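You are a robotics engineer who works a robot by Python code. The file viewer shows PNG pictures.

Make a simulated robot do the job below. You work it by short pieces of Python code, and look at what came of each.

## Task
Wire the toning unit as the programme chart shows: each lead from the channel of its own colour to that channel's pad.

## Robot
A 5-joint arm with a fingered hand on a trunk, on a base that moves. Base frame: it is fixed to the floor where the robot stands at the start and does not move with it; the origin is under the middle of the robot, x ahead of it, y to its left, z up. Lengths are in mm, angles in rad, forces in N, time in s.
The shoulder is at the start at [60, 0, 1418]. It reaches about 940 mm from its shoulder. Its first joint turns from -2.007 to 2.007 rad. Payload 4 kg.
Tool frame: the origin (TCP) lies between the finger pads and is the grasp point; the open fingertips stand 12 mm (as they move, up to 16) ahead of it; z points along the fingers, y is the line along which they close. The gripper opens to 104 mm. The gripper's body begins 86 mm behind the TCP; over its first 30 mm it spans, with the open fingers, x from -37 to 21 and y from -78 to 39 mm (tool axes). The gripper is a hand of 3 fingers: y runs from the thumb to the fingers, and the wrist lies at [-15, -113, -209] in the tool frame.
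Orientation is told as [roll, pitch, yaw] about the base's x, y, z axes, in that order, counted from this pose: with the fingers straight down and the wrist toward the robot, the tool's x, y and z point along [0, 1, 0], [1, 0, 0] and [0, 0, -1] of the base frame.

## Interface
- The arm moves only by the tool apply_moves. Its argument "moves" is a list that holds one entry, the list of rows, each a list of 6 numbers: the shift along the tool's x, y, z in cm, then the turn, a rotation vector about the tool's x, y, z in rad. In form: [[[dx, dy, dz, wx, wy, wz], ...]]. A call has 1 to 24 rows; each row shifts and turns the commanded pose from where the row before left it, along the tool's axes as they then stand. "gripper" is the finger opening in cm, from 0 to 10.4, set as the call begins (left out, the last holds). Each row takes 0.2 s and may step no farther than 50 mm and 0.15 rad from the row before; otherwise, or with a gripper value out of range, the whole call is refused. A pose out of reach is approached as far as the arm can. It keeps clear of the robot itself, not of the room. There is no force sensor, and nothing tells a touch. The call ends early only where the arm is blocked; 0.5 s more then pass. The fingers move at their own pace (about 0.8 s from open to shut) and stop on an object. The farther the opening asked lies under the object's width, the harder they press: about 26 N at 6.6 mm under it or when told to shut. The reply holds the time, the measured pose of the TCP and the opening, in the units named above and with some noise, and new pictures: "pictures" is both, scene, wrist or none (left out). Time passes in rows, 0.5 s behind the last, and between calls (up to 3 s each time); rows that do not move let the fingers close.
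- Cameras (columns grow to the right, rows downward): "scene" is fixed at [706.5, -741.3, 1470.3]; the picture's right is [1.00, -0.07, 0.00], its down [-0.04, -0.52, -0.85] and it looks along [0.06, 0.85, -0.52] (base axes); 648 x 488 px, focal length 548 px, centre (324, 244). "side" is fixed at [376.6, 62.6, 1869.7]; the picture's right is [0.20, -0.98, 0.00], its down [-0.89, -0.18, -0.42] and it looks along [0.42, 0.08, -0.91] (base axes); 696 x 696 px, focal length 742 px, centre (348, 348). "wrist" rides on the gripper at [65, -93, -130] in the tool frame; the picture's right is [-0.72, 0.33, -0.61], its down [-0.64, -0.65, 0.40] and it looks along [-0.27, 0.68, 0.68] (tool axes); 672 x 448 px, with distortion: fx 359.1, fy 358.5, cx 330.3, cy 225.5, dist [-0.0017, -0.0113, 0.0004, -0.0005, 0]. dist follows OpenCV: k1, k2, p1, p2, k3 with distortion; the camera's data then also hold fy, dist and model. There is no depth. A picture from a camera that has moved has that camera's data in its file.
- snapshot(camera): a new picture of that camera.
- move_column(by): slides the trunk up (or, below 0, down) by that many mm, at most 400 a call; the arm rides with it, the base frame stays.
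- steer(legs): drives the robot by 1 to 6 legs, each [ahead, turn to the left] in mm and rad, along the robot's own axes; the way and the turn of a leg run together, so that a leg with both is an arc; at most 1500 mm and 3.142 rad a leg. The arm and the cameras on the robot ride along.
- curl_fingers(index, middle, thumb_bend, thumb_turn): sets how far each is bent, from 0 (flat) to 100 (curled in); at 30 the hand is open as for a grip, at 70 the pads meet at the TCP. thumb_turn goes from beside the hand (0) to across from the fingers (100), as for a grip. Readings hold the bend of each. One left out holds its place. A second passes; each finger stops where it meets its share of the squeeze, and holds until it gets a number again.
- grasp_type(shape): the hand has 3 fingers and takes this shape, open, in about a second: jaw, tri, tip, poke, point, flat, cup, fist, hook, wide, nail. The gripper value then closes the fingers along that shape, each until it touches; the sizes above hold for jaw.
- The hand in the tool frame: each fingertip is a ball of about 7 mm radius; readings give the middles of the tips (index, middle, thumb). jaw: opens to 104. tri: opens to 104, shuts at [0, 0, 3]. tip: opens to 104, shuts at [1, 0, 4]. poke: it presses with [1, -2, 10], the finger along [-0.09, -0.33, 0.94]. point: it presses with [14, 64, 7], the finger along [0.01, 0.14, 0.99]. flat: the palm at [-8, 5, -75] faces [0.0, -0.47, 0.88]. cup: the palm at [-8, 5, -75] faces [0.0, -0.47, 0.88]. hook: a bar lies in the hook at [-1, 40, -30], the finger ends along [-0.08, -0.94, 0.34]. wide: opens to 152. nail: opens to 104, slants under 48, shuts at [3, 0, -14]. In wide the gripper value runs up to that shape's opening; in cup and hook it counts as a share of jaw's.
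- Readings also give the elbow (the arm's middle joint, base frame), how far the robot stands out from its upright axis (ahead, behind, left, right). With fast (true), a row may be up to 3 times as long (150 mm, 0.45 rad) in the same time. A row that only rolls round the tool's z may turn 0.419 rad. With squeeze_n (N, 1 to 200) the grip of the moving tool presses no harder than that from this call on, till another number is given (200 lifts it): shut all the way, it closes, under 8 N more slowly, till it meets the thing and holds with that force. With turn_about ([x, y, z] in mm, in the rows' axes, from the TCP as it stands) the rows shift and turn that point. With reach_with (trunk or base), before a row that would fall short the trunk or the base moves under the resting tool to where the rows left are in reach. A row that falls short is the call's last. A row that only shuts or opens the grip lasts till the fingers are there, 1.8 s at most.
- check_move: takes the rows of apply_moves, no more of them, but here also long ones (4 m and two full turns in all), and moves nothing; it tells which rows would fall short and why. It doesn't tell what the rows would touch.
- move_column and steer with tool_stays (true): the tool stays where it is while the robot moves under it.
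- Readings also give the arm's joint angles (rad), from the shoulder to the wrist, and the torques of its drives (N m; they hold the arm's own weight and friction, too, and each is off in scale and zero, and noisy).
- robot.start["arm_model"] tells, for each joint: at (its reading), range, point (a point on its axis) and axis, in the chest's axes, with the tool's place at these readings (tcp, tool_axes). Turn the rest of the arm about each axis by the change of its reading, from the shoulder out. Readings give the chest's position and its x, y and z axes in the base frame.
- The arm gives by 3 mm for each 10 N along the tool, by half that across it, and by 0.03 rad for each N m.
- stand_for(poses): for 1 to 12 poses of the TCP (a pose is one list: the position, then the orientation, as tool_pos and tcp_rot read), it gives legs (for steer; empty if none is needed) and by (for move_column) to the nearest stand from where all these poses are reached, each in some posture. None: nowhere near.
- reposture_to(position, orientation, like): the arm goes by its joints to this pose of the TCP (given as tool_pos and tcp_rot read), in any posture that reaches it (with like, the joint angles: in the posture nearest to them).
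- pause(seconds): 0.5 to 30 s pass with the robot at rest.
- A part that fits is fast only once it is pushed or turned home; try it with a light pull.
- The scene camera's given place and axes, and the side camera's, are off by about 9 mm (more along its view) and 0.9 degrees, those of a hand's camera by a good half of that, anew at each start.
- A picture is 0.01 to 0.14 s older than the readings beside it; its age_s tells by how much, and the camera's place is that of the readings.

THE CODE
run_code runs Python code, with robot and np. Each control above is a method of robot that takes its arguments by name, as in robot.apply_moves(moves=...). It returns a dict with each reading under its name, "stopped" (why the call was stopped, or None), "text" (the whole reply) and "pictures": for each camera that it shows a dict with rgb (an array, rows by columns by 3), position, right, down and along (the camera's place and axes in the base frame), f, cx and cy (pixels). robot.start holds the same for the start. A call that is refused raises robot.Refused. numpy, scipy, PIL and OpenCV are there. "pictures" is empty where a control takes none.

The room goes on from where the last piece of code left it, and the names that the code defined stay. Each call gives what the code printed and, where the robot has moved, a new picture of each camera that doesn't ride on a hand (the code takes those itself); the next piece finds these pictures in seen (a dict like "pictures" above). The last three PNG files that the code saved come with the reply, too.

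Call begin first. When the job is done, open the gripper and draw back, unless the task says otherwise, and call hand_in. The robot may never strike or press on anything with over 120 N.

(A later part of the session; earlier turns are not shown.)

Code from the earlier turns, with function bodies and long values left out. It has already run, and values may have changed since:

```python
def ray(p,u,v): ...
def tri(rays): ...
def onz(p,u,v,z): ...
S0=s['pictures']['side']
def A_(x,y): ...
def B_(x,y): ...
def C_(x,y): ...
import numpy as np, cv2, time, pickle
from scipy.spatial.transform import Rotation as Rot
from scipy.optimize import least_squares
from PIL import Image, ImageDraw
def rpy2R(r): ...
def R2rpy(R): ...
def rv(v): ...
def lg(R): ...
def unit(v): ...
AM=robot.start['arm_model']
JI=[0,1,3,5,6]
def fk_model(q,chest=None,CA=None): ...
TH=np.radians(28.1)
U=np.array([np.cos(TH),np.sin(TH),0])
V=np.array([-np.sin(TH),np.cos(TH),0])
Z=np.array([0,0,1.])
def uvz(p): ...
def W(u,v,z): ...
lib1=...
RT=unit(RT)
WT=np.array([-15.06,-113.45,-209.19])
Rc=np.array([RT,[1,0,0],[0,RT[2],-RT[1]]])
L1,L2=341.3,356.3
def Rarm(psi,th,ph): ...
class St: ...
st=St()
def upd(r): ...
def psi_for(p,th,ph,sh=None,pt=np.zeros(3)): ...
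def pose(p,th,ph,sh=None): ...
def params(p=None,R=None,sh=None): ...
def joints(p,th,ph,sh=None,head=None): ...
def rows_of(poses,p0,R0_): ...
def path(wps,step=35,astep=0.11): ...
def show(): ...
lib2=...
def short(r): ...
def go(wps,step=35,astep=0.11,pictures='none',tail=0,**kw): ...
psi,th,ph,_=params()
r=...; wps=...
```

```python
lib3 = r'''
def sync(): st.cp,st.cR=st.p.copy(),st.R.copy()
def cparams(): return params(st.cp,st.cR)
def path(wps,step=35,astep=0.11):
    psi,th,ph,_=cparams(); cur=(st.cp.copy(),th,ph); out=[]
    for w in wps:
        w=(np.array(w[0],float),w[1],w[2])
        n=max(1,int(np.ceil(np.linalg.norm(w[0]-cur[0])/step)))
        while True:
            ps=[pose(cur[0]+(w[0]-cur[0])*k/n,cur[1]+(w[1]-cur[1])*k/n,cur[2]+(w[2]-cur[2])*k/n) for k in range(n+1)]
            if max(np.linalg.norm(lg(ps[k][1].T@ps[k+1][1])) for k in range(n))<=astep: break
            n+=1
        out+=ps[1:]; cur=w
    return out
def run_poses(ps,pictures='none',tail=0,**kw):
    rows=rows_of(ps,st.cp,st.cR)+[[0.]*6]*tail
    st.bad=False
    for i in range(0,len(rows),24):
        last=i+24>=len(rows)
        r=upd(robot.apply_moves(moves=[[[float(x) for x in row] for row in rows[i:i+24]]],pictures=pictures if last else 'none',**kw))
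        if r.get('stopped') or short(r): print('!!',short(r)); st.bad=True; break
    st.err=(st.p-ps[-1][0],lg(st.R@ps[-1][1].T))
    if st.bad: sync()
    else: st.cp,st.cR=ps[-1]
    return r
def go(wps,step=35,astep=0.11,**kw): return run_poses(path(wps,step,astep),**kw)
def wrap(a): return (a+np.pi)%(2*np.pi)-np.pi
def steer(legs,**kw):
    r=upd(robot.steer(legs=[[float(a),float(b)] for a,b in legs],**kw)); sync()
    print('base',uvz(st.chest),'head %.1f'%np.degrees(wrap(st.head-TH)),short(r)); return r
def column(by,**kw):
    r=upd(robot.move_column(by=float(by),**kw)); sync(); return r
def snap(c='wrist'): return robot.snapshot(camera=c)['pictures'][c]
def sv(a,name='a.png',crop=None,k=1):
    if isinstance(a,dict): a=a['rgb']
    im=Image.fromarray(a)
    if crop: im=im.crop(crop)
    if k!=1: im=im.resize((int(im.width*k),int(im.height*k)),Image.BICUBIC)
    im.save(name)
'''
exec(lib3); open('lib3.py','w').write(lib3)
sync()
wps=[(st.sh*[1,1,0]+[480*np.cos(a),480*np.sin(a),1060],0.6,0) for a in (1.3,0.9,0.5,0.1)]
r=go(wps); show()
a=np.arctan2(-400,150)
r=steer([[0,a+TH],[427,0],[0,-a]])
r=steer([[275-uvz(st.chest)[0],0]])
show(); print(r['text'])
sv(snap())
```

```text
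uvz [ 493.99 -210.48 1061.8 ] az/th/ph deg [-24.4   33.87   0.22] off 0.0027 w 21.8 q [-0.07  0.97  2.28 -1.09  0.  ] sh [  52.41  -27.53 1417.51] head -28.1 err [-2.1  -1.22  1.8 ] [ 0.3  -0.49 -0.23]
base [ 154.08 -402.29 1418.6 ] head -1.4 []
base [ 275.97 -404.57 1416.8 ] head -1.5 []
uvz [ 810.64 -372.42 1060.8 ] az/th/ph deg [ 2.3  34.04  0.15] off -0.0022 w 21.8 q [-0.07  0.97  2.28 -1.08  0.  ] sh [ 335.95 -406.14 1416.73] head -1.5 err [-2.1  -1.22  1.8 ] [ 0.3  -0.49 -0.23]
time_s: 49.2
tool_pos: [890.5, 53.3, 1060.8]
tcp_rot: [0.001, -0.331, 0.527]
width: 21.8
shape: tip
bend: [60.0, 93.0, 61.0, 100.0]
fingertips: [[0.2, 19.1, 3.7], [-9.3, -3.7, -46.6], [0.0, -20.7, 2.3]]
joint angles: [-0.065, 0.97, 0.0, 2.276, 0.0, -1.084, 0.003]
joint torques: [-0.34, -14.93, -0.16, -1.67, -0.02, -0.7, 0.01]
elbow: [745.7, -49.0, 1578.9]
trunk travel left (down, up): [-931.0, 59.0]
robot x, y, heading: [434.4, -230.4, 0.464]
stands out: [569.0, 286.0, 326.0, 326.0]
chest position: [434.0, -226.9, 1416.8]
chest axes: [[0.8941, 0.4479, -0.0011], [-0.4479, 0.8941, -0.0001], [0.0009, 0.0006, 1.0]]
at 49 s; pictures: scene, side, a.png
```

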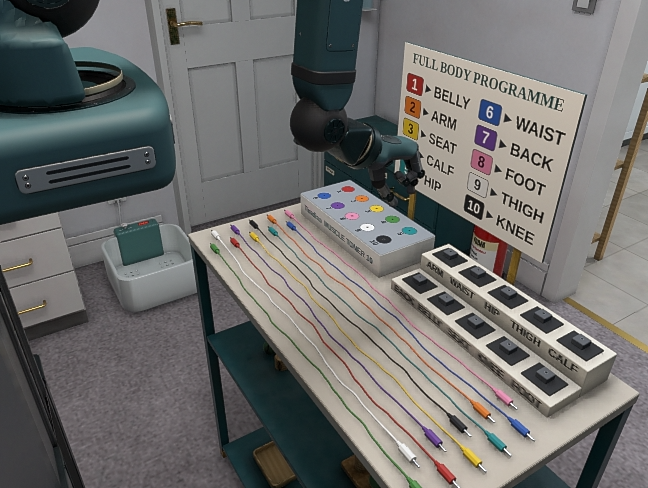

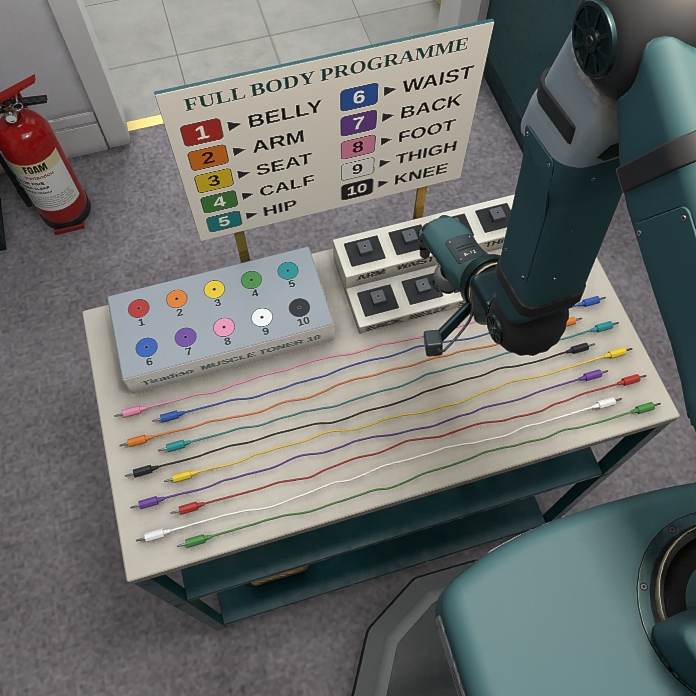

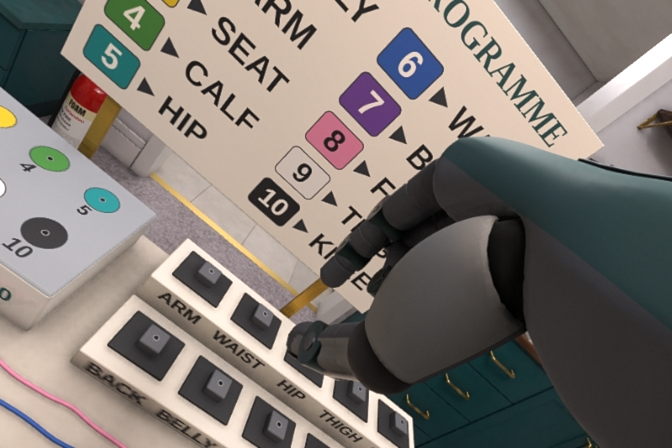

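```python
lib4 = r'''
def solve_dir(p,d_t,D,pt=np.zeros(3),guess=(0.6,-1.0),sh=None):
    d_t=unit(d_t);D=unit(D);pt=np.array(pt,float);p=np.array(p,float)
    f=lambda x: Rarm(psi_for(p,x[0],x[1],sh,pt),x[0],x[1])@d_t-D
    x=least_squares(f,guess).x
    R=Rarm(psi_for(p,x[0],x[1],sh,pt),*x)
    return p-R@pt,x[0],x[1]
def dB(a): a=np.radians(a); return np.array([np.cos(a),0,np.sin(a)])
def shot():
    r=robot.snapshot(camera='wrist'); p=dict(r['pictures']['wrist'])
    p['tp']=st.p.copy();p['tR']=st.R.copy();p['cp']=st.cp.copy();p['cR']=st.cR.copy();p['q']=st.q.copy();p['keys']=list(r.keys())
    return p
def grid(ims,name='a.png',cols=2,k=1):
    ims=[i['rgb'] if isinstance(i,dict) else i for i in ims]
    while len(ims)%cols: ims.append(ims[0]*0)
    sv(np.vstack([np.hstack(ims[i:i+cols]) for i in range(0,len(ims),cols)]),name,k=k)
'''
exec(lib4); open('lib4.py','w').write(lib4)
r=column(-170,tool_stays=True); show()
cal=[]
for (u,v,z,a) in [(900,-430,980,45),(900,-300,980,55),(900,-170,970,45),(900,-60,970,55)]:
    w=solve_dir(W(u,v,z),dB(a),-Z); print(np.degrees(w[1:]),joints(*w))
    r=go([w],tail=2); show()
    if st.bad: break
    cal.append(shot())
print(cal[0]['keys'])
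grid(cal)
```

```text
uvz [ 808.46 -373.52 1062.1 ] az/th/ph deg [ 2.3  33.98  0.22] off 0.0010 w 21.8 q [-0.07  0.38  2.46 -0.67  0.  ] sh [ 334.02 -408.05 1248.01] head -1.5 err [-2.1  -1.22  1.8 ] [ 0.3  -0.49 -0.23]
[ 34.38 -58.96] {'q1': np.float64(-0.02683544372684299), 'up': np.float64(-0.708979581198286), 'el': np.float64(1.905574209570266), 'wr': np.float64(-0.5964718179101771), 'ph': np.float64(-1.0290753459594524), 'D': np.float64(404.38388373763763), 'rho': np.float64(389.2939786973703)}
uvz [ 904.48 -429.78  980.9 ] az/th/ph deg [  0.17  34.28 -58.82] off -0.0045 w 21.8 q [-0.02  0.75  2.11 -0.69 -1.03] sh [ 334.24 -408.05 1247.99] head -1.5 err [3.85 2.3  0.9 ] [ 0.02 -0.11 -0.17]
[ 40.86 -49.32] {'q1': np.float64(-0.24401558545454582), 'up': np.float64(-0.7292078268851068), 'el': np.float64(1.8161425910172084), 'wr': np.float64(-0.373769604890829), 'ph': np.float64(-0.8608596173096862), 'D': np.float64(429.37334273173707), 'rho': np.float64(420.25932879962414)}
uvz [ 903.96 -298.91  978.1 ] az/th/ph deg [ 12.52  40.99 -49.46] off -0.0002 w 21.8 q [-0.24  0.74  2.01 -0.47 -0.86] sh [ 334.07 -407.96 1248.  ] head -1.5 err [ 2.98  2.83 -1.9 ] [-0.17  0.03  0.1 ]
[ 34.38 -58.96] {'q1': np.float64(-0.46065874281193997), 'up': np.float64(-0.6228619255166823), 'el': np.float64(1.7290598815961546), 'wr': np.float64(-0.5060751456195483), 'ph': np.float64(-1.0290753459589868), 'D': np.float64(452.88466957911686), 'rho': np.float64(436.8531646769484)}
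uvz [ 904.84 -166.06  972.1 ] az/th/ph deg [ 25.14  34.4  -58.89] off -0.0039 w 21.8 q [-0.46  0.84  1.93 -0.6  -1.03] sh [ 334.06 -408.19 1248.1 ] head -1.5 err [2.41 5.75 2.1 ] [-0.05 -0.04  0.02]
[ 40.86 -49.32] {'q1': np.float64(-0.603071833241712), 'up': np.float64(-0.5627235240435378), 'el': np.float64(1.467637072016318), 'wr': np.float64(-0.1917483887315019), 'ph': np.float64(-0.8608596173096872), 'D': np.float64(518.1508522572972), 'rho': np.float64(508.77893482745156)}
uvz [901.43 -57.8  969.9 ] az/th/ph deg [ 33.15  40.98 -49.32] off -0.0008 w 21.8 q [-0.6   0.9   1.68 -0.29 -0.86] sh [ 334.16 -407.78 1247.99] head -1.5 err [ 0.23  2.62 -0.1 ] [-0.12  0.03  0.05]
['stopped', 'text', 'taken', 'pictures']
at 60 s; pictures: scene, side, a.png
```

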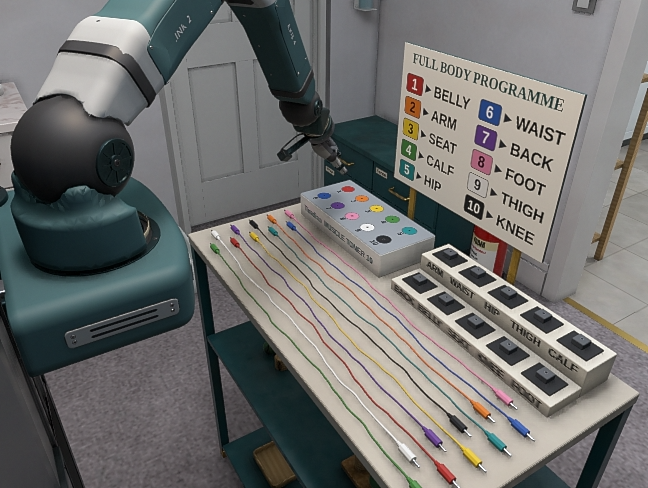

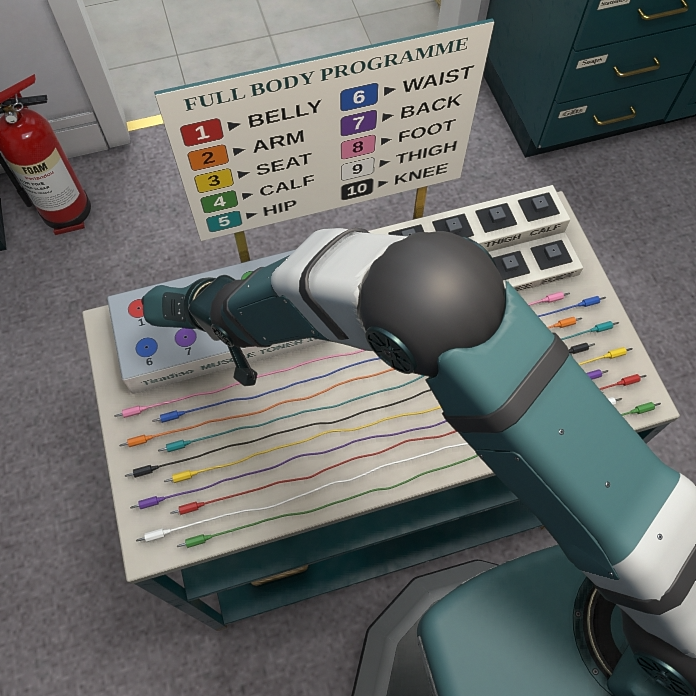

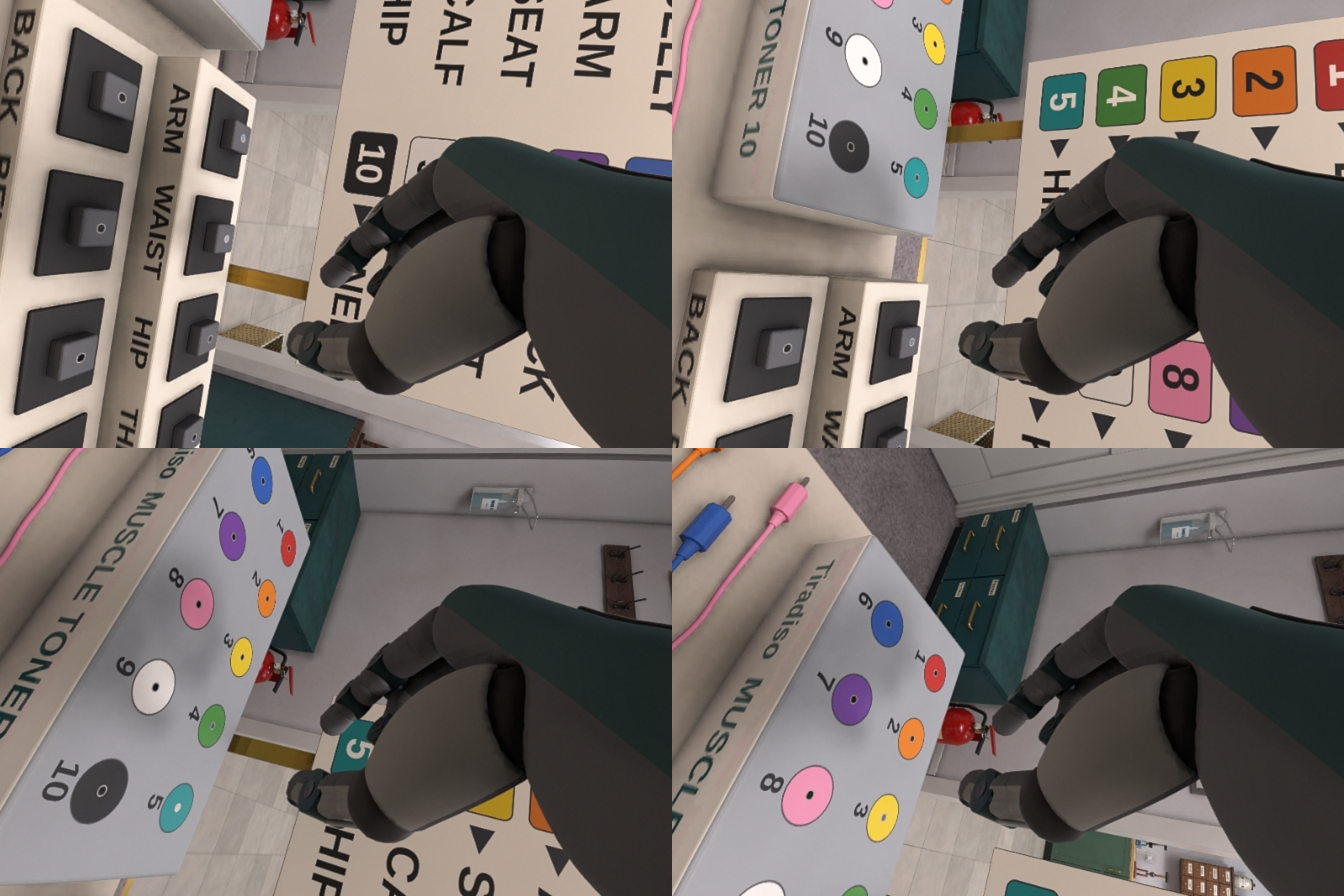

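```python
CAMP=np.array([65,-93,-130.]); p0=cal[0]
# nominal camera axes in tool
def camT(p): 
    Rw=np.array([p['right'],p['down'],p['along']]).T
    return p['tR'].T@(np.array(p['position'])-p['tp']),p['tR'].T@Rw
for p in cal: 
    a,b=camT(p); print(a,b.T.round(3).ravel())
for (u,v,z,th,ph) in [(900,-100,980,80,-40),(920,-130,990,100,-10),(900,-60,980,100,20),(850,-150,960,70,0),(830,30,920,80,-30),(760,30,900,60,-50),(700,30,900,80,-30),(900,-200,970,60,-70)]:
    w=(W(u,v,z),np.radians(th),np.radians(ph)); j=joints(*w); print(j and np.round(list(j.values()),2))
    if j is None or j['D']>690: continue
    r=go([w],tail=2); show()
    if st.bad: break
    cal.append(shot())
grid(cal[4:8]); grid(cal[8:],'b.png')
```

```text
[  65.37  -94.35 -130.45] [-0.72  0.32 -0.61 -0.64 -0.65  0.41 -0.27  0.69  0.68]
[  67.16  -92.77 -129.6 ] [-0.72  0.33 -0.61 -0.64 -0.65  0.4  -0.27  0.68  0.68]
[  64.34  -93.6  -129.38] [-0.72  0.33 -0.61 -0.64 -0.65  0.4  -0.27  0.68  0.68]
[  64.85  -93.11 -131.23] [-0.72  0.33 -0.62 -0.64 -0.65  0.4  -0.27  0.68  0.68]
[ -0.54  -0.37   0.82   0.95  -0.7  640.01 639.31]
uvz [ 902.79 -100.47  980.2 ] az/th/ph deg [ 29.38  80.08 -40.18] off 0.0007 w 21.8 q [-0.54  1.1   1.01  0.85 -0.7 ] sh [ 333.75 -408.13 1248.12] head -1.5 err [2.68 0.9  0.2 ] [-0.06  0.05  0.03]
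None
None
[ -0.46  -0.62   1.41   0.43   0.   532.48 529.64]
uvz [ 852.2  -148.73  959.6 ] az/th/ph deg [25.09 70.02  0.02] off -0.0001 w 21.8 q [-0.46  0.85  1.61  0.33 -0.  ] sh [ 334.25 -407.83 1247.99] head -1.5 err [ 1.34  2.16 -0.4 ] [-0.02  0.01  0.  ]
[ -0.76  -0.18   0.62   0.96  -0.52 664.1  658.03]
uvz [834.36  30.39 917.5 ] az/th/ph deg [ 41.67  80.01 -30.39] off -0.0003 w 21.8 q [-0.75  1.29  0.81  0.87 -0.53] sh [ 334.1  -408.32 1248.1 ] head -1.5 err [ 3.67  2.4  -2.5 ] [-0.04 -0.07  0.2 ]
[ -0.85  -0.47   1.38   0.14  -0.87 538.11 522.87]
uvz [764.24  31.33 898.8 ] az/th/ph deg [ 47.25  60.25 -50.26] off -0.0009 w 21.8 q [-0.85  1.    1.59  0.04 -0.88] sh [ 334.11 -407.88 1247.99] head -1.5 err [ 3.11  3.17 -1.2 ] [-0.29 -0.11  0.  ]
[ -0.91  -0.42   1.19   0.62  -0.52 577.73 567.24]
uvz [702.54  29.58 897.3 ] az/th/ph deg [ 50.34  79.83 -29.98] off 0.0011 w 21.8 q [-0.9   1.05  1.4   0.52 -0.53] sh [ 334.16 -408.01 1248.09] head -1.5 err [ 2.44  0.83 -2.7 ] [ 0.18  0.03 -0.25]
[ -0.42  -0.65   1.5    0.2   -1.22 510.92 507.24]
uvz [ 900.6  -195.66  971.8 ] az/th/ph deg [ 23.17  59.92 -69.48] off -0.0011 w 21.8 q [-0.43  0.81  1.71  0.1  -1.22] sh [ 334.03 -407.6  1248.  ] head -1.5 err [-1.52  4.11  1.8 ] [ 0.19  0.11 -0.17]
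at 71 s; pictures: scene, side, a.png, b.png
```

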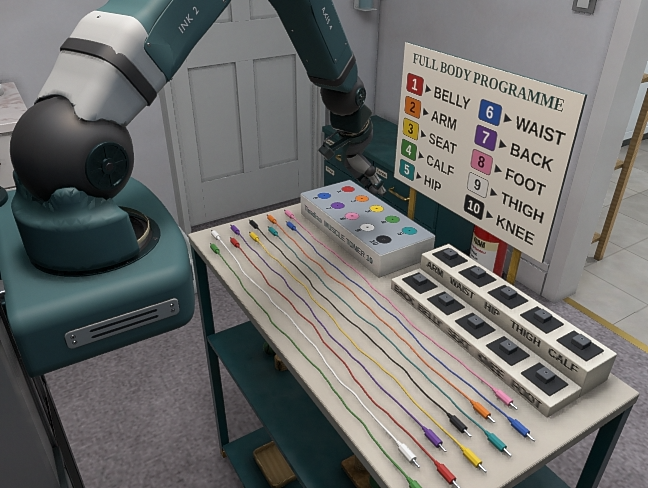

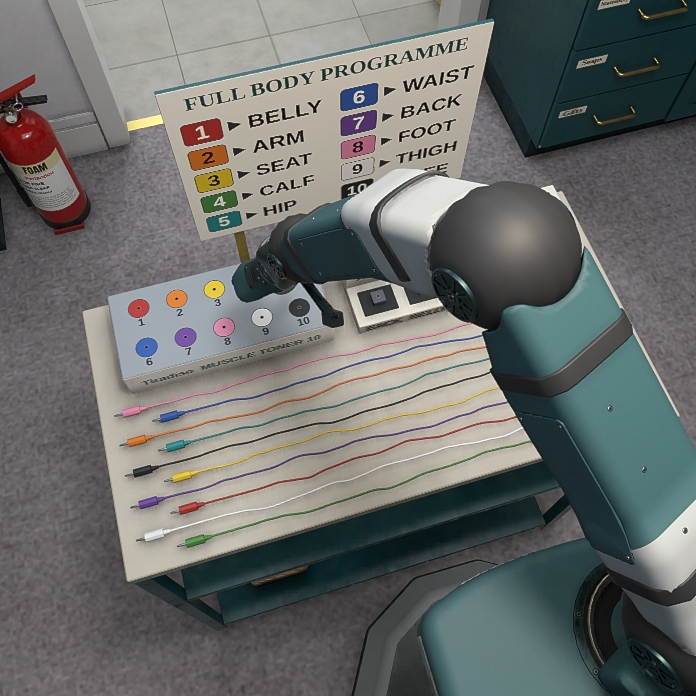

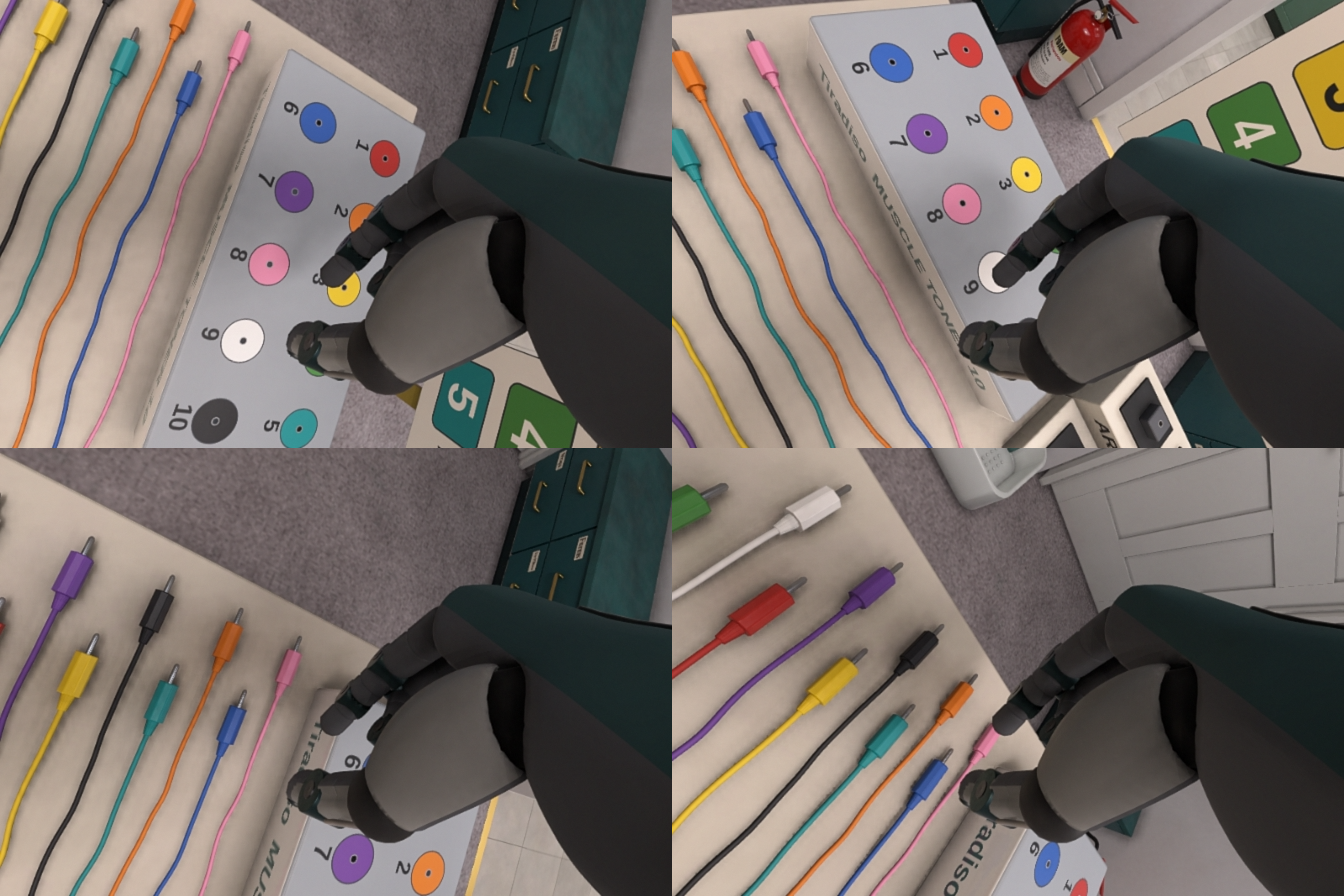

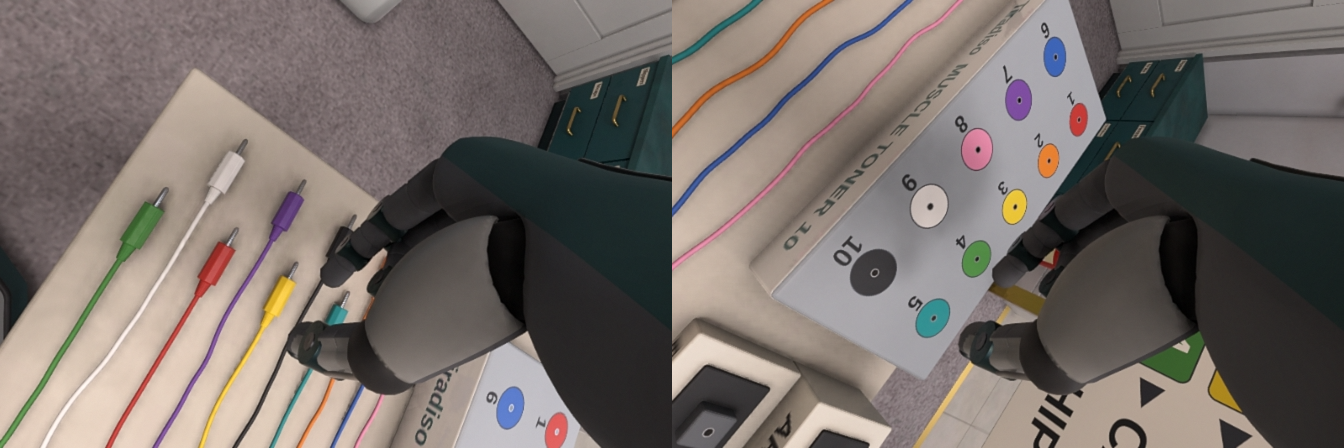

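```python
lib5 = r'''
from scipy import ndimage as ndi
KK=np.array([[359.1,0,330.3],[0,358.5,225.5],[0,0,1]]); DIST=np.array([-0.0017,-0.0113,0.0004,-0.0005,0])
def given(p):
    M=np.array([p['right'],p['down'],p['along']]).T; u,_,vt=np.linalg.svd(M)
    return np.array(p['position'],float),u@vt
def projc(X):
    X=np.atleast_2d(X); x=X[:,0]/X[:,2];y=X[:,1]/X[:,2];r2=x*x+y*y;k=1+DIST[0]*r2+DIST[1]*r2*r2
    xd=x*k+2*DIST[2]*x*y+DIST[3]*(r2+2*x*x);yd=y*k+DIST[2]*(r2+2*y*y)+2*DIST[3]*x*y
    return np.c_[KK[0,0]*xd+KK[0,2],KK[1,1]*yd+KK[1,2]]
def proj(c,X): return projc((np.atleast_2d(X)-c[0])@c[1])
def rayc(px):
    a=cv2.undistortPoints(np.array(px,float).reshape(-1,1,2),KK,DIST).reshape(-1,2)
    d=np.c_[a,np.ones(len(a))]; return d/np.linalg.norm(d,axis=1)[:,None]
def hit(c,px,z):
    d=rayc(px)@c[1].T; return c[0]+d*((z-c[0][2])/d[:,2])[:,None]
def samp(im,px):
    return np.stack([ndi.map_coordinates(im[...,k].astype(float),[px[...,1],px[...,0]],order=1,mode='nearest') for k in range(3)],-1)
def rect(im,c,X,half=25,res=0.2):
    g=np.arange(-half,half+1e-6,res); a,b=np.meshgrid(g,g)
    P=X+(-b[...,None])*U+(-a[...,None])*V
    return samp(im,proj(c,P.reshape(-1,3)).reshape(len(g),len(g),2)).clip(0,255).astype(np.uint8)
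'''
exec(lib5); open('lib5.py','w').write(lib5)
for p in cal:
    c=given(p); print(p['cR'].T@(c[0]-p['cp']), np.degrees(lg((cal[0]['cR'].T@given(cal[0])[1]).T@(p['cR'].T@c[1]))),p['age_s'])
man={1:{9:(192,61),10:(178,146),3:(262,43),4:(254,108),5:(245,178)},
2:{6:(262,32),7:(232,87),8:(198,156),9:(155,239),10:(101,343),1:(289,100),2:(267,150),3:(242,209),4:(212,277),5:(177,359)},
3:{6:(216,175),7:(181,251),8:(137,347),1:(263,225),2:(240,290),3:(211,370)},
4:{6:(318,122),7:(294,191),8:(269,264),9:(242,340),10:(215,421),1:(385,158),5:(299,429)},
5:{6:(220,62),7:(255,133),8:(290,203),1:(293,49),2:(324,112),3:(354,174)},
6:{7:(353,410),2:(428,424)},8:{6:(511,408),1:(557,430)},
9:{6:(383,56),7:(347,100),8:(306,149),9:(258,206),10:(202,272),1:(407,119),2:(377,160),3:(343,206),4:(305,258),5:(261,318)}}
SK={}
for k in range(1,11):
    rs=[(given(cal[i])[0],given(cal[i])[1]@rayc(m[k])[0]) for i,m in man.items() if k in m]
    x,e=tri(rs); SK[k]=x; print(k,uvz(x),np.round(e,1))
grid([rect(cal[i]['rgb'],given(cal[i]),hit(given(cal[i]),man[i][k],SK[k][2])[0],20,0.125) for i,k in [(2,8),(2,10),(3,8),(3,7),(4,9),(9,10),(9,5),(9,3)]],cols=4)
sv(cal[7],'b.png',(0,0,300,250),4)
```

```text
[  63.15  -90.56 -129.06] [0. 0. 0.] 0.101
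[  66.07  -89.41 -126.83] [ 0.12 -0.43 -0.29] 0.078
[  60.71  -88.13 -128.74] [-0.03 -0.21 -0.24] 0.088
[  64.13  -90.52 -130.97] [ 0.04 -0.17 -0.28] 0.098
[  62.94  -91.85 -131.26] [ 0.06 -0.27 -0.32] 0.089
[  65.18  -91.58 -130.74] [ 0.01 -0.07 -0.01] 0.097
[  61.44  -91.19 -129.81] [ 0.04 -0.22 -0.28] 0.087
[  62.49  -91.62 -129.26] [ 0.   -0.38 -0.4 ] 0.079
[  62.75  -91.42 -129.13] [-0.04 -0.02  0.14] 0.105
[  62.27  -89.98 -132.46] [ 0.15 -0.09  0.13] 0.095
1 [982.84  23.87 861.79] [0.5 2.1 0.3 2.5 3.3 1.5]
2 [981.61 -37.22 862.39] [0.8 1.2 2.  1.9 1.7]
3 [978.37 -98.11 863.43] [3.2 0.6 1.1 1.2 3. ]
4 [ 980.55 -156.64  861.88] [2.9 0.4 2.6]
5 [ 981.3  -217.8   862.11] [3.2 0.4 1.8 1.8]
6 [911.43  23.36 862.62] [1.2 1.6 0.6 1.7 3.2 1.6]
7 [911.34 -36.85 861.98] [1.6 1.3 0.5 1.9 1.9 2.2]
8 [910.87 -97.24 862.29] [0.6 1.4 0.8 1.8 2.2]
9 [ 910.43 -157.02  862.22] [3.2 0.2 0.9 2.4]
10 [ 909.93 -217.23  862.89] [3.6 0.3 1.9 1.9]
at 71 s; pictures: a.png, b.png
```

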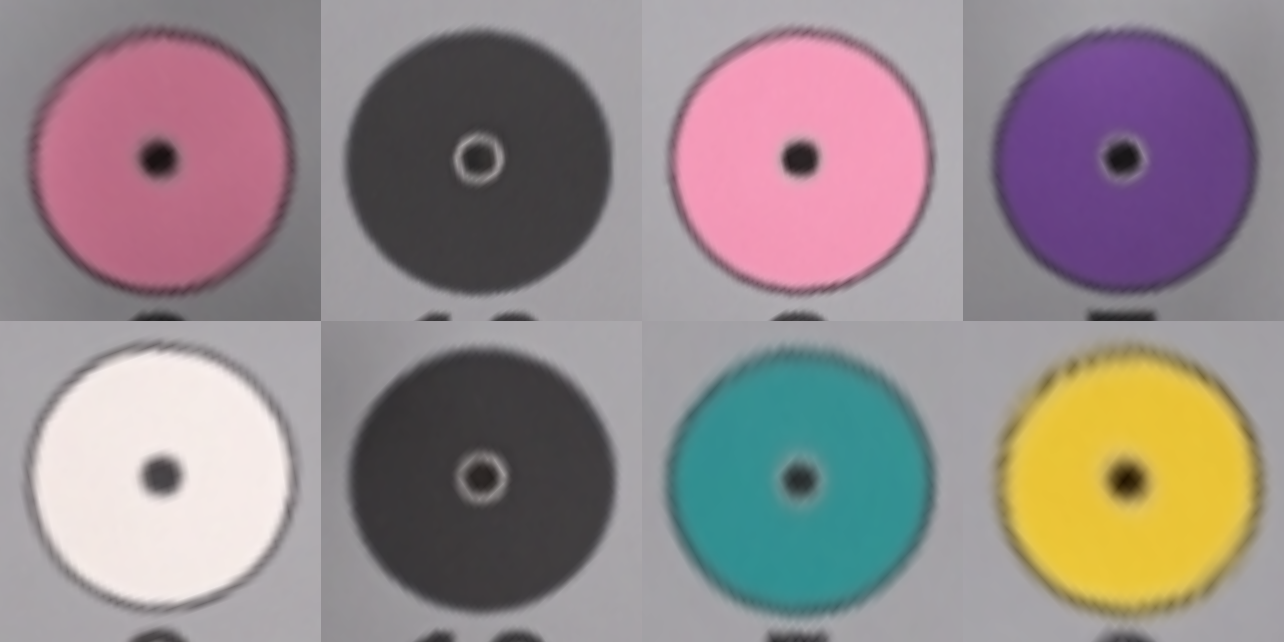

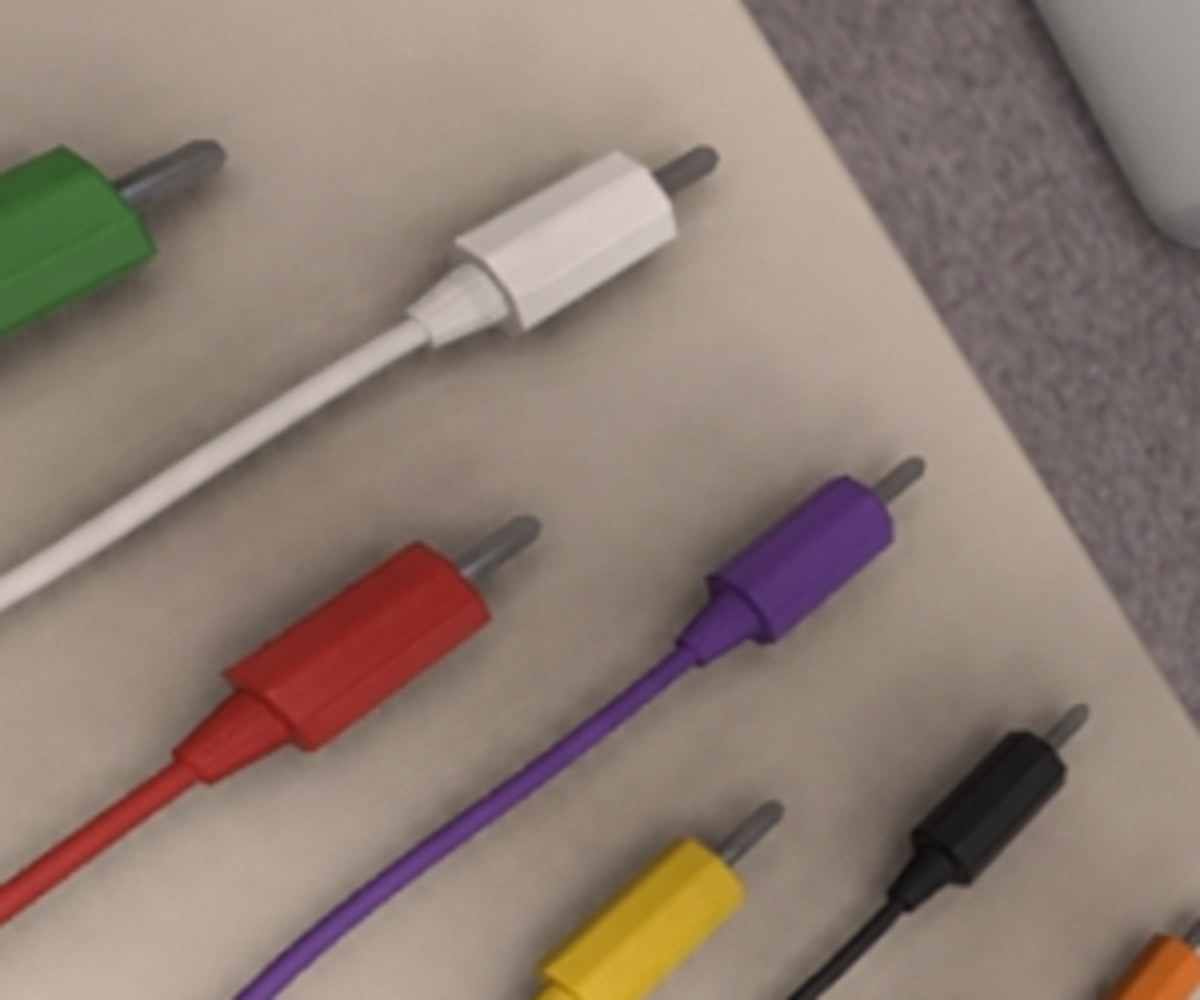

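```python
lib6 = r'''
def disc_fit(im,c,X,r0=16.4,dr=2.5,n=72):
    ang=np.linspace(0,2*np.pi,n,endpoint=False); dirs=np.cos(ang)[:,None]*U+np.sin(ang)[:,None]*V
    X=X.copy()
    for it in range(3):
        rs=np.arange(r0-dr,r0+dr,0.1)
        P=X+dirs[:,None,:]*rs[None,:,None]; px=proj(c,P.reshape(-1,3)).reshape(n,len(rs),2)
        ok=((px[...,0]>1)&(px[...,0]<670)&(px[...,1]>1)&(px[...,1]<446)).all(1)
        I=samp(im,px); g=np.abs(np.diff(I,axis=1)).sum(-1); g=np.maximum(g-0.25*g.max(1,keepdims=True),0)
        rr=(g*(rs[:-1]+.05)).sum(1)/(g.sum(1)+1e-9)
        if ok.sum()<n*0.5: return None
        A=np.c_[np.cos(ang),np.sin(ang),np.ones(n)]
        s=least_squares(lambda x:(A@x-rr)[ok],[0,0,r0],loss='cauchy',f_scale=0.15)
        X=X+s.x[0]*U+s.x[1]*V
    return X,s.x[2],np.median(np.abs(s.fun))
def hole_fit(im,c,X,search=2.0):
    # centre of radial symmetry of the dark hole and its ring
    ang=np.linspace(0,2*np.pi,24,endpoint=False); dirs=np.cos(ang)[:,None]*U+np.sin(ang)[:,None]*V
    def sc(Y):
        f=lambda r: samp(im,proj(c,Y+dirs*r)).mean(-1)
        return (f(2.9).mean()+f(2.7).mean())/2-(f(1.7).mean()+f(1.0).mean())/2
    best=X.copy()
    for h,stp in ((search,0.5),(0.5,0.125)):
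        g=np.arange(-h,h+1e-6,stp); S=np.array([[sc(best+a*U+b*V) for b in g] for a in g])
        i,j=np.unravel_index(S.argmax(),S.shape); best=best+g[i]*U+g[j]*V
    return best,S.max()
'''
exec(lib6); open('lib6.py','w').write(lib6)
obs=[]
for i,m in man.items():
    c=given(cal[i])
    for k,px in m.items():
        X=hit(c,px,862.3)[0]; o=disc_fit(cal[i]['rgb'],c,X); h=hole_fit(cal[i]['rgb'],c,X)
        if o is None: continue
        obs.append((i,k,proj(c,o[0])[0]))
        if i in(2,4): print(i,k,uvz(o[0]-X),round(o[1],2),round(o[2],2),uvz(h[0]-o[0]),round(h[1]))
# nominal mount
ms=[camT(p) for p in cal]; tN=np.mean([m[0] for m in ms],0); RN=Rot.from_matrix([ (lambda u:u[0]@u[2])(np.linalg.svd(m[1])) for m in ms]).mean().as_matrix()
print(tN,RN)
ids=sorted(man)
def skpos(g,k):
    ua=rv([0,0,g[3]])@U; va=rv([0,0,g[3]])@V
    return W(*g[:3])+ua*g[4]*(k<=5)-va*g[5]*((k-1)%5)
def res(x):
    t=tN+x[:3];Rm=RN@rv(x[3:6]);g=x[6:12];out=[]
    cs={}
    for n,i in enumerate(ids):
        d=x[12+6*n:18+6*n]; p=cal[i]
        c=given(p); Rt=c[1]@RN.T; pt=c[0]-Rt@tN
        R=rv(d[3:])@p['tR']; P=p['tp']+d[:3]
        out+=list(d[:3]/1.0)+list(d[3:]/0.002)
        cs[i]=(P+R@t,R@Rm)
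    for i,k,px in obs: out+=list((proj(cs[i],skpos(g,k))[0]-px)/0.2)
    out+=list(x[:3]/5)+list(x[3:6]/0.01)
    return np.array(out)
x0=np.r_[np.zeros(6),911,23.5,862.3,0,70,60,np.zeros(6*len(ids))]
so=least_squares(res,x0,x_scale='jac'); x=so.x
cov=np.sqrt(np.diag(np.linalg.inv(so.jac.T@so.jac)))
print('mount',x[:3],np.degrees(x[3:6]),'sd',cov[:3],np.degrees(cov[3:6]));print('grid',x[6:12],np.degrees(x[9]),cov[6:12])
print(x[12:].reshape(-1,6)*[1,1,1,1000,1000,1000]); print('px rms',so.fun[6*len(ids):-6].std()*0.2)
for n,i in enumerate(ids):
    d=x[12+6*n:18+6*n];p=cal[i]; print(p['tp']+d[:3]-p['cp'],1000*lg(rv(d[3:])@p['tR']@p['cR'].T))
```

```text
2 6 [ 0.37 -0.04  0.  ] 16.51 0.12 [0.5  0.67 0.  ] 58
2 7 [1.39 0.07 0.  ] 16.56 0.1 [0.36 0.43 0.  ] 64
2 8 [-0.3  -0.15  0.  ] 16.03 0.07 [0.43 0.4  0.  ] 84
2 9 [-0.46  0.04  0.  ] 15.94 0.07 [0.46 0.08 0.  ] 123
2 10 [-0.29  0.34  0.  ] 16.63 0.07 [0.54 0.04 0.  ] 78
2 1 [-0.98 -1.16  0.  ] 16.39 0.09 [0.36 0.54 0.  ] 43
2 2 [-0.25 -0.63  0.  ] 16.28 0.09 [0.12 0.38 0.  ] 56
2 3 [-0.83 -0.26  0.  ] 16.12 0.09 [0.45 0.26 0.  ] 75
2 4 [ 0.21 -0.26  0.  ] 16.84 0.07 [0.29 0.13 0.  ] 23
2 5 [-0.   -0.03  0.  ] 16.79 0.08 [-2.5   2.53  0.  ] 4
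4 6 [ 0.18 -0.38  0.  ] 16.72 0.05 [0.19 0.13 0.  ] 72
4 7 [ 0.24 -0.25  0.  ] 16.76 0.06 [0.26 0.25 0.  ] 36
4 8 [-0.04  0.03  0.  ] 16.16 0.05 [0.16 0.1  0.  ] 77
4 9 [ 0.51 -0.12  0.  ] 16.1 0.06 [ 0.24 -0.13  0.  ] 112
4 10 [-0.28  0.28  0.  ] 16.74 0.05 [ 0.28 -0.15  0.  ] 46
4 1 [-0.29 -0.39  0.  ] 16.69 0.06 [0.04 0.27 0.  ] 62
4 5 [-0.47  0.41  0.  ] 16.87 0.11 [ 0.35 -0.16  0.  ] 76
[  65.24  -93.44 -130.6 ] [[-0.72 -0.64 -0.27]
 [ 0.33 -0.65  0.68]
 [-0.61  0.4   0.68]]
mount [0.53 2.84 2.48] [0.19 0.19 0.14] sd [1.04 1.16 1.17] [0.12 0.09 0.11]
grid [911.91  25.56 860.84  -0.    70.15  59.98] -0.27084213161564324 [0.96 1.33 1.36 0.   0.25 0.19]
[[-0.22  0.04 -0.94 -0.16  0.75 -0.58]
 [ 1.37 -1.31 -0.45  0.3   0.26 -0.87]
 [ 0.36  0.7   1.52  0.27 -0.93  0.29]
 [-1.01  1.   -0.92 -0.78 -0.06  1.61]
 [ 0.08 -0.3   0.48  0.56  0.06 -0.82]
 [-0.12 -0.26  0.03  0.03 -0.15 -0.25]
 [ 0.16  0.    0.16  0.01 -0.05 -0.19]
 [-0.61  0.13  0.12  0.49  0.73  0.91]]
px rms 0.03323352452267302
[ 2.76  2.87 -2.84] [-3.12  1.25  1.2 ]
[3.78 4.44 1.65] [-0.63 -0.45 -0.6 ]
[0.59 3.32 1.42] [-1.84 -0.37  1.14]
[ 1.67  1.9  -0.72] [-1.89  0.83  2.13]
[1.42 1.86 0.08] [ 0.28  0.27 -0.82]
[ 3.54  2.13 -2.47] [-0.68 -1.41  3.3 ]
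[ 2.6   0.83 -2.54] [ 3.13  0.51 -4.51]
[-2.12  4.25  1.92] [ 3.86  2.62 -1.98]
at 71 s; pictures: none, as the robot has not moved
```

```python
tC=tN+x[:3]; RC=RN@rv(x[3:6]); GRID=x[6:12].copy()
SK={k:skpos(GRID,k) for k in range(1,11)}
lib7 = r'''
def cam_of(P,R): return (P+R@tC,R@RC)
def tool_of(c): R=c[1]@RC.T; return c[0]-R@tC,R
def handmask(px):
    return cv2.pointPolygonTest(HANDPOLY,(float(px[0]),float(px[1])),True)>-12
HANDPOLY=np.array([[672,175],[460,135],[385,195],[318,262],[285,335],[300,370],[385,398],[530,335],[600,448],[672,448]],np.int32)
def locate_unit(p,skip=(),verbose=False):
    c0=cam_of(p['tp'],p['tR']); c=c0
    for it in range(3):
        ob=[]
        for k,X in SK.items():
            if k in skip: continue
            if ((X-c[0])@c[1])[2]<30: continue
            px=proj(c,X)[0]
            if not(5<px[0]<667 and 5<px[1]<443) or handmask(px): continue
            o=disc_fit(p['rgb'],c,X,dr=5 if it==0 else 2.5)
            if o is None or o[2]>(1.0 if it==0 else 0.3) or abs(o[1]-16.4)>1: continue
            ob.append((k,proj(c,o[0])[0]))
        if not ob: return c,0,9
        f=lambda d: np.r_[np.concatenate([(proj((c0[0]+d[:3],rv(d[3:])@c0[1]),SK[k])[0]-px)/0.1 for k,px in ob]),d[:3]/2,d[3:]/0.003]
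        s=least_squares(f,np.zeros(6),x_scale=[1,1,1,.003,.003,.003],loss='soft_l1'); d=s.x; c=(c0[0]+d[:3],rv(d[3:])@c0[1])
    return c,len(ob),np.abs(s.fun[:-6]).max()*0.1
'''
exec(lib7); open('lib7.py','w').write(lib7)
w=solve_dir(W(950,-130,935),dB(45),-Z); go([w]); show()
def meas(tag=''):
    p=shot(); c,n,e=locate_unit(p); P,R=tool_of(c)
    print(tag,'true-cmd',uvz(P-st.cp),1000*lg(R@st.cR.T),'read-true',uvz(st.p-P),n,round(e,2),st.r['time_s']); return P
meas()
for i in range(3): upd(robot.pause(seconds=0.6)); meas('pause')
for d in [(1,0,0)]*3+[(-1,0,0)]*3+[(0,1,0)]*3+[(0,-1,0)]*3+[(0,0,-1)]*3+[(0,0,1)]*3:
    _,th,ph,_=cparams(); go([(st.cp+W(*d),th,ph)],tail=1); meas(str(d))
```

```text
uvz [ 953.03 -130.8   935.1 ] az/th/ph deg [ 26.03  34.37 -59.2 ] off 0.0003 w 21.8 q [-0.48  1.02  1.66 -0.5  -1.03] sh [ 334.16 -408.01 1248.09] head -1.5 err [3.05 0.72 0.1 ] [-0.09 -0.16  0.01]
 true-cmd [4.09 0.24 1.15] [-4.64  2.98 -3.02] read-true [-1.06 -1.04 -1.05] 8 0.46 72.9
pause true-cmd [2.81 0.64 1.9 ] [-2.19 -2.95  1.19] read-true [-0.17 -1.12 -1.7 ] 8 0.41 73.5
pause true-cmd [2.87 0.61 1.79] [-2.59 -2.6   1.08] read-true [-0.2  -1.22 -1.59] 8 0.29 74.1
pause true-cmd [2.88 0.58 1.78] [-2.57 -2.54  1.07] read-true [-0.21 -1.2  -1.58] 8 0.26 74.7
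(1, 0, 0) true-cmd [3.42 1.05 0.56] [-3.46 -2.84  0.93] read-true [-1.1  -0.65 -0.26] 8 0.35 75.2
(1, 0, 0) true-cmd [3.06 1.14 0.49] [-3.16 -3.42  1.5 ] read-true [-0.74 -0.37 -0.59] 8 0.7 75.7
(1, 0, 0) true-cmd [ 2.86  1.37 -1.05] [-3.4  -3.    2.27] read-true [-0.6  -0.31 -0.95] 7 0.09 76.2
(-1, 0, 0) true-cmd [ 3.38  1.79 -1.07] [-2.89 -2.92  1.96] read-true [-0.85  0.   -0.73] 8 0.34 76.7
(-1, 0, 0) true-cmd [ 3.17  1.31 -0.56] [-2.86 -2.99  1.37] read-true [ 0.24 -0.36  0.36] 8 0.25 77.3
(-1, 0, 0) true-cmd [ 3.21  0.9  -0.48] [-3.14 -2.39  0.62] read-true [-0.8   0.54 -0.22] 8 0.17 77.8
(0, 1, 0) true-cmd [ 3.31  1.05 -0.47] [-2.53 -2.59  0.31] read-true [ 0.05 -0.53 -0.43] 8 0.31 78.3
(0, 1, 0) true-cmd [ 2.5   0.75 -0.67] [-2.09 -1.59  0.05] read-true [-0.97 -0.83 -1.13] 8 0.14 78.8
(0, 1, 0) true-cmd [ 3.06  0.4  -0.61] [-2.06 -1.62 -1.19] read-true [ 0.84 -0.02 -0.79] 8 0.21 79.3
(0, -1, 0) true-cmd [ 2.44  0.75 -0.31] [-1.88 -2.21  0.02] read-true [-0.51 -1.16  0.91] 8 0.13 79.9
(0, -1, 0) true-cmd [ 3.03  1.29 -0.97] [-2.3  -1.86  0.69] read-true [ 0.7  -1.55 -1.13] 8 0.14 80.4
(0, -1, 0) true-cmd [ 2.88  1.33 -1.55] [-2.75 -2.13  1.45] read-true [-0.26 -0.56  0.45] 8 0.14 81.0
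(0, 0, -1) true-cmd [ 2.44  1.12 -1.53] [-3.2  -2.27  1.08] read-true [-0.21 -0.03  0.23] 8 0.13 81.4
(0, 0, -1) true-cmd [ 2.04  0.74 -1.71] [-3.   -2.41  0.89] read-true [-0.58 -1.5  -0.09] 8 0.31 81.9
(0, 0, -1) true-cmd [ 2.    0.52 -0.89] [-3.13 -2.22  1.04] read-true [-0.45 -1.33  0.19] 8 0.06 82.4
(0, 0, 1) true-cmd [ 2.68  1.53 -2.09] [-2.71 -2.06  1.26] read-true [-0.84 -1.59 -0.41] 8 0.17 82.9
(0, 0, 1) true-cmd [ 2.75  1.77 -1.53] [-2.22 -2.59  1.67] read-true [-0.7  -0.36  0.63] 8 0.4 83.4
(0, 0, 1) true-cmd [ 2.6   1.67 -2.16] [-2.79 -1.99  1.8 ] read-true [-0.54 -0.26  0.06] 8 0.14 83.9
at 84 s; pictures: scene, side
```

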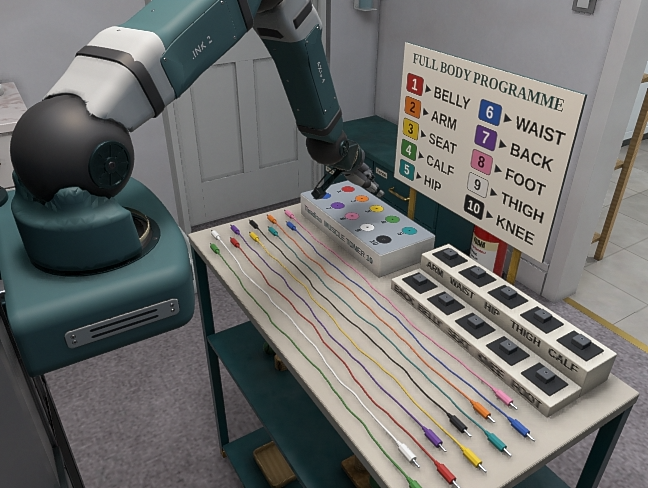

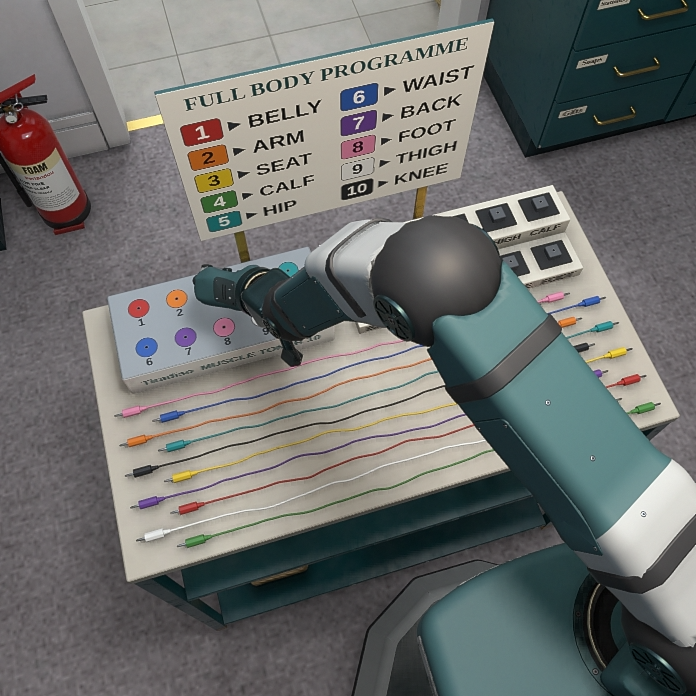

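```python
def still(t=0.6): upd(robot.pause(seconds=t))
pv=[]
go([(W(880,-100,960),*cparams()[1:3])])
for (u,v,z,th,ph) in [(770,20,870,70,-30),(740,60,860,45,-55),(700,60,870,85,-5),(720,-10,870,50,-55)]:
    w=(W(u,v,z),np.radians(th),np.radians(ph)); j=joints(*w)
    if j is None or j['D']>690: print('skip'); continue
    go([w]); still(0.8); pv.append(shot())
grid(pv)
def topview(p,c,u0,u1,v0,v1,z,res=0.25):
    uu=np.arange(u1,u0,-res);vv=np.arange(v1,v0,-res);a,b=np.meshgrid(vv,uu)
    P=b[...,None]*U+a[...,None]*V+z*Z; Xc=(P.reshape(-1,3)-c[0])@c[1]
    px=projc(Xc).reshape(len(uu),len(vv),2); im=samp(p['rgb'],px)
    bad=(px[...,0]<0)|(px[...,0]>671)|(px[...,1]<0)|(px[...,1]>447)|(Xc[:,2].reshape(px.shape[:2])<5); im[bad]=0
    return im.clip(0,255).astype(np.uint8)
grid([topview(p,cam_of(p['tp'],p['tR']),640,800,-20,120,806,0.25) for p in pv],'b.png',cols=2)
```

```text
at 97 s; pictures: scene, side, a.png, b.png
```

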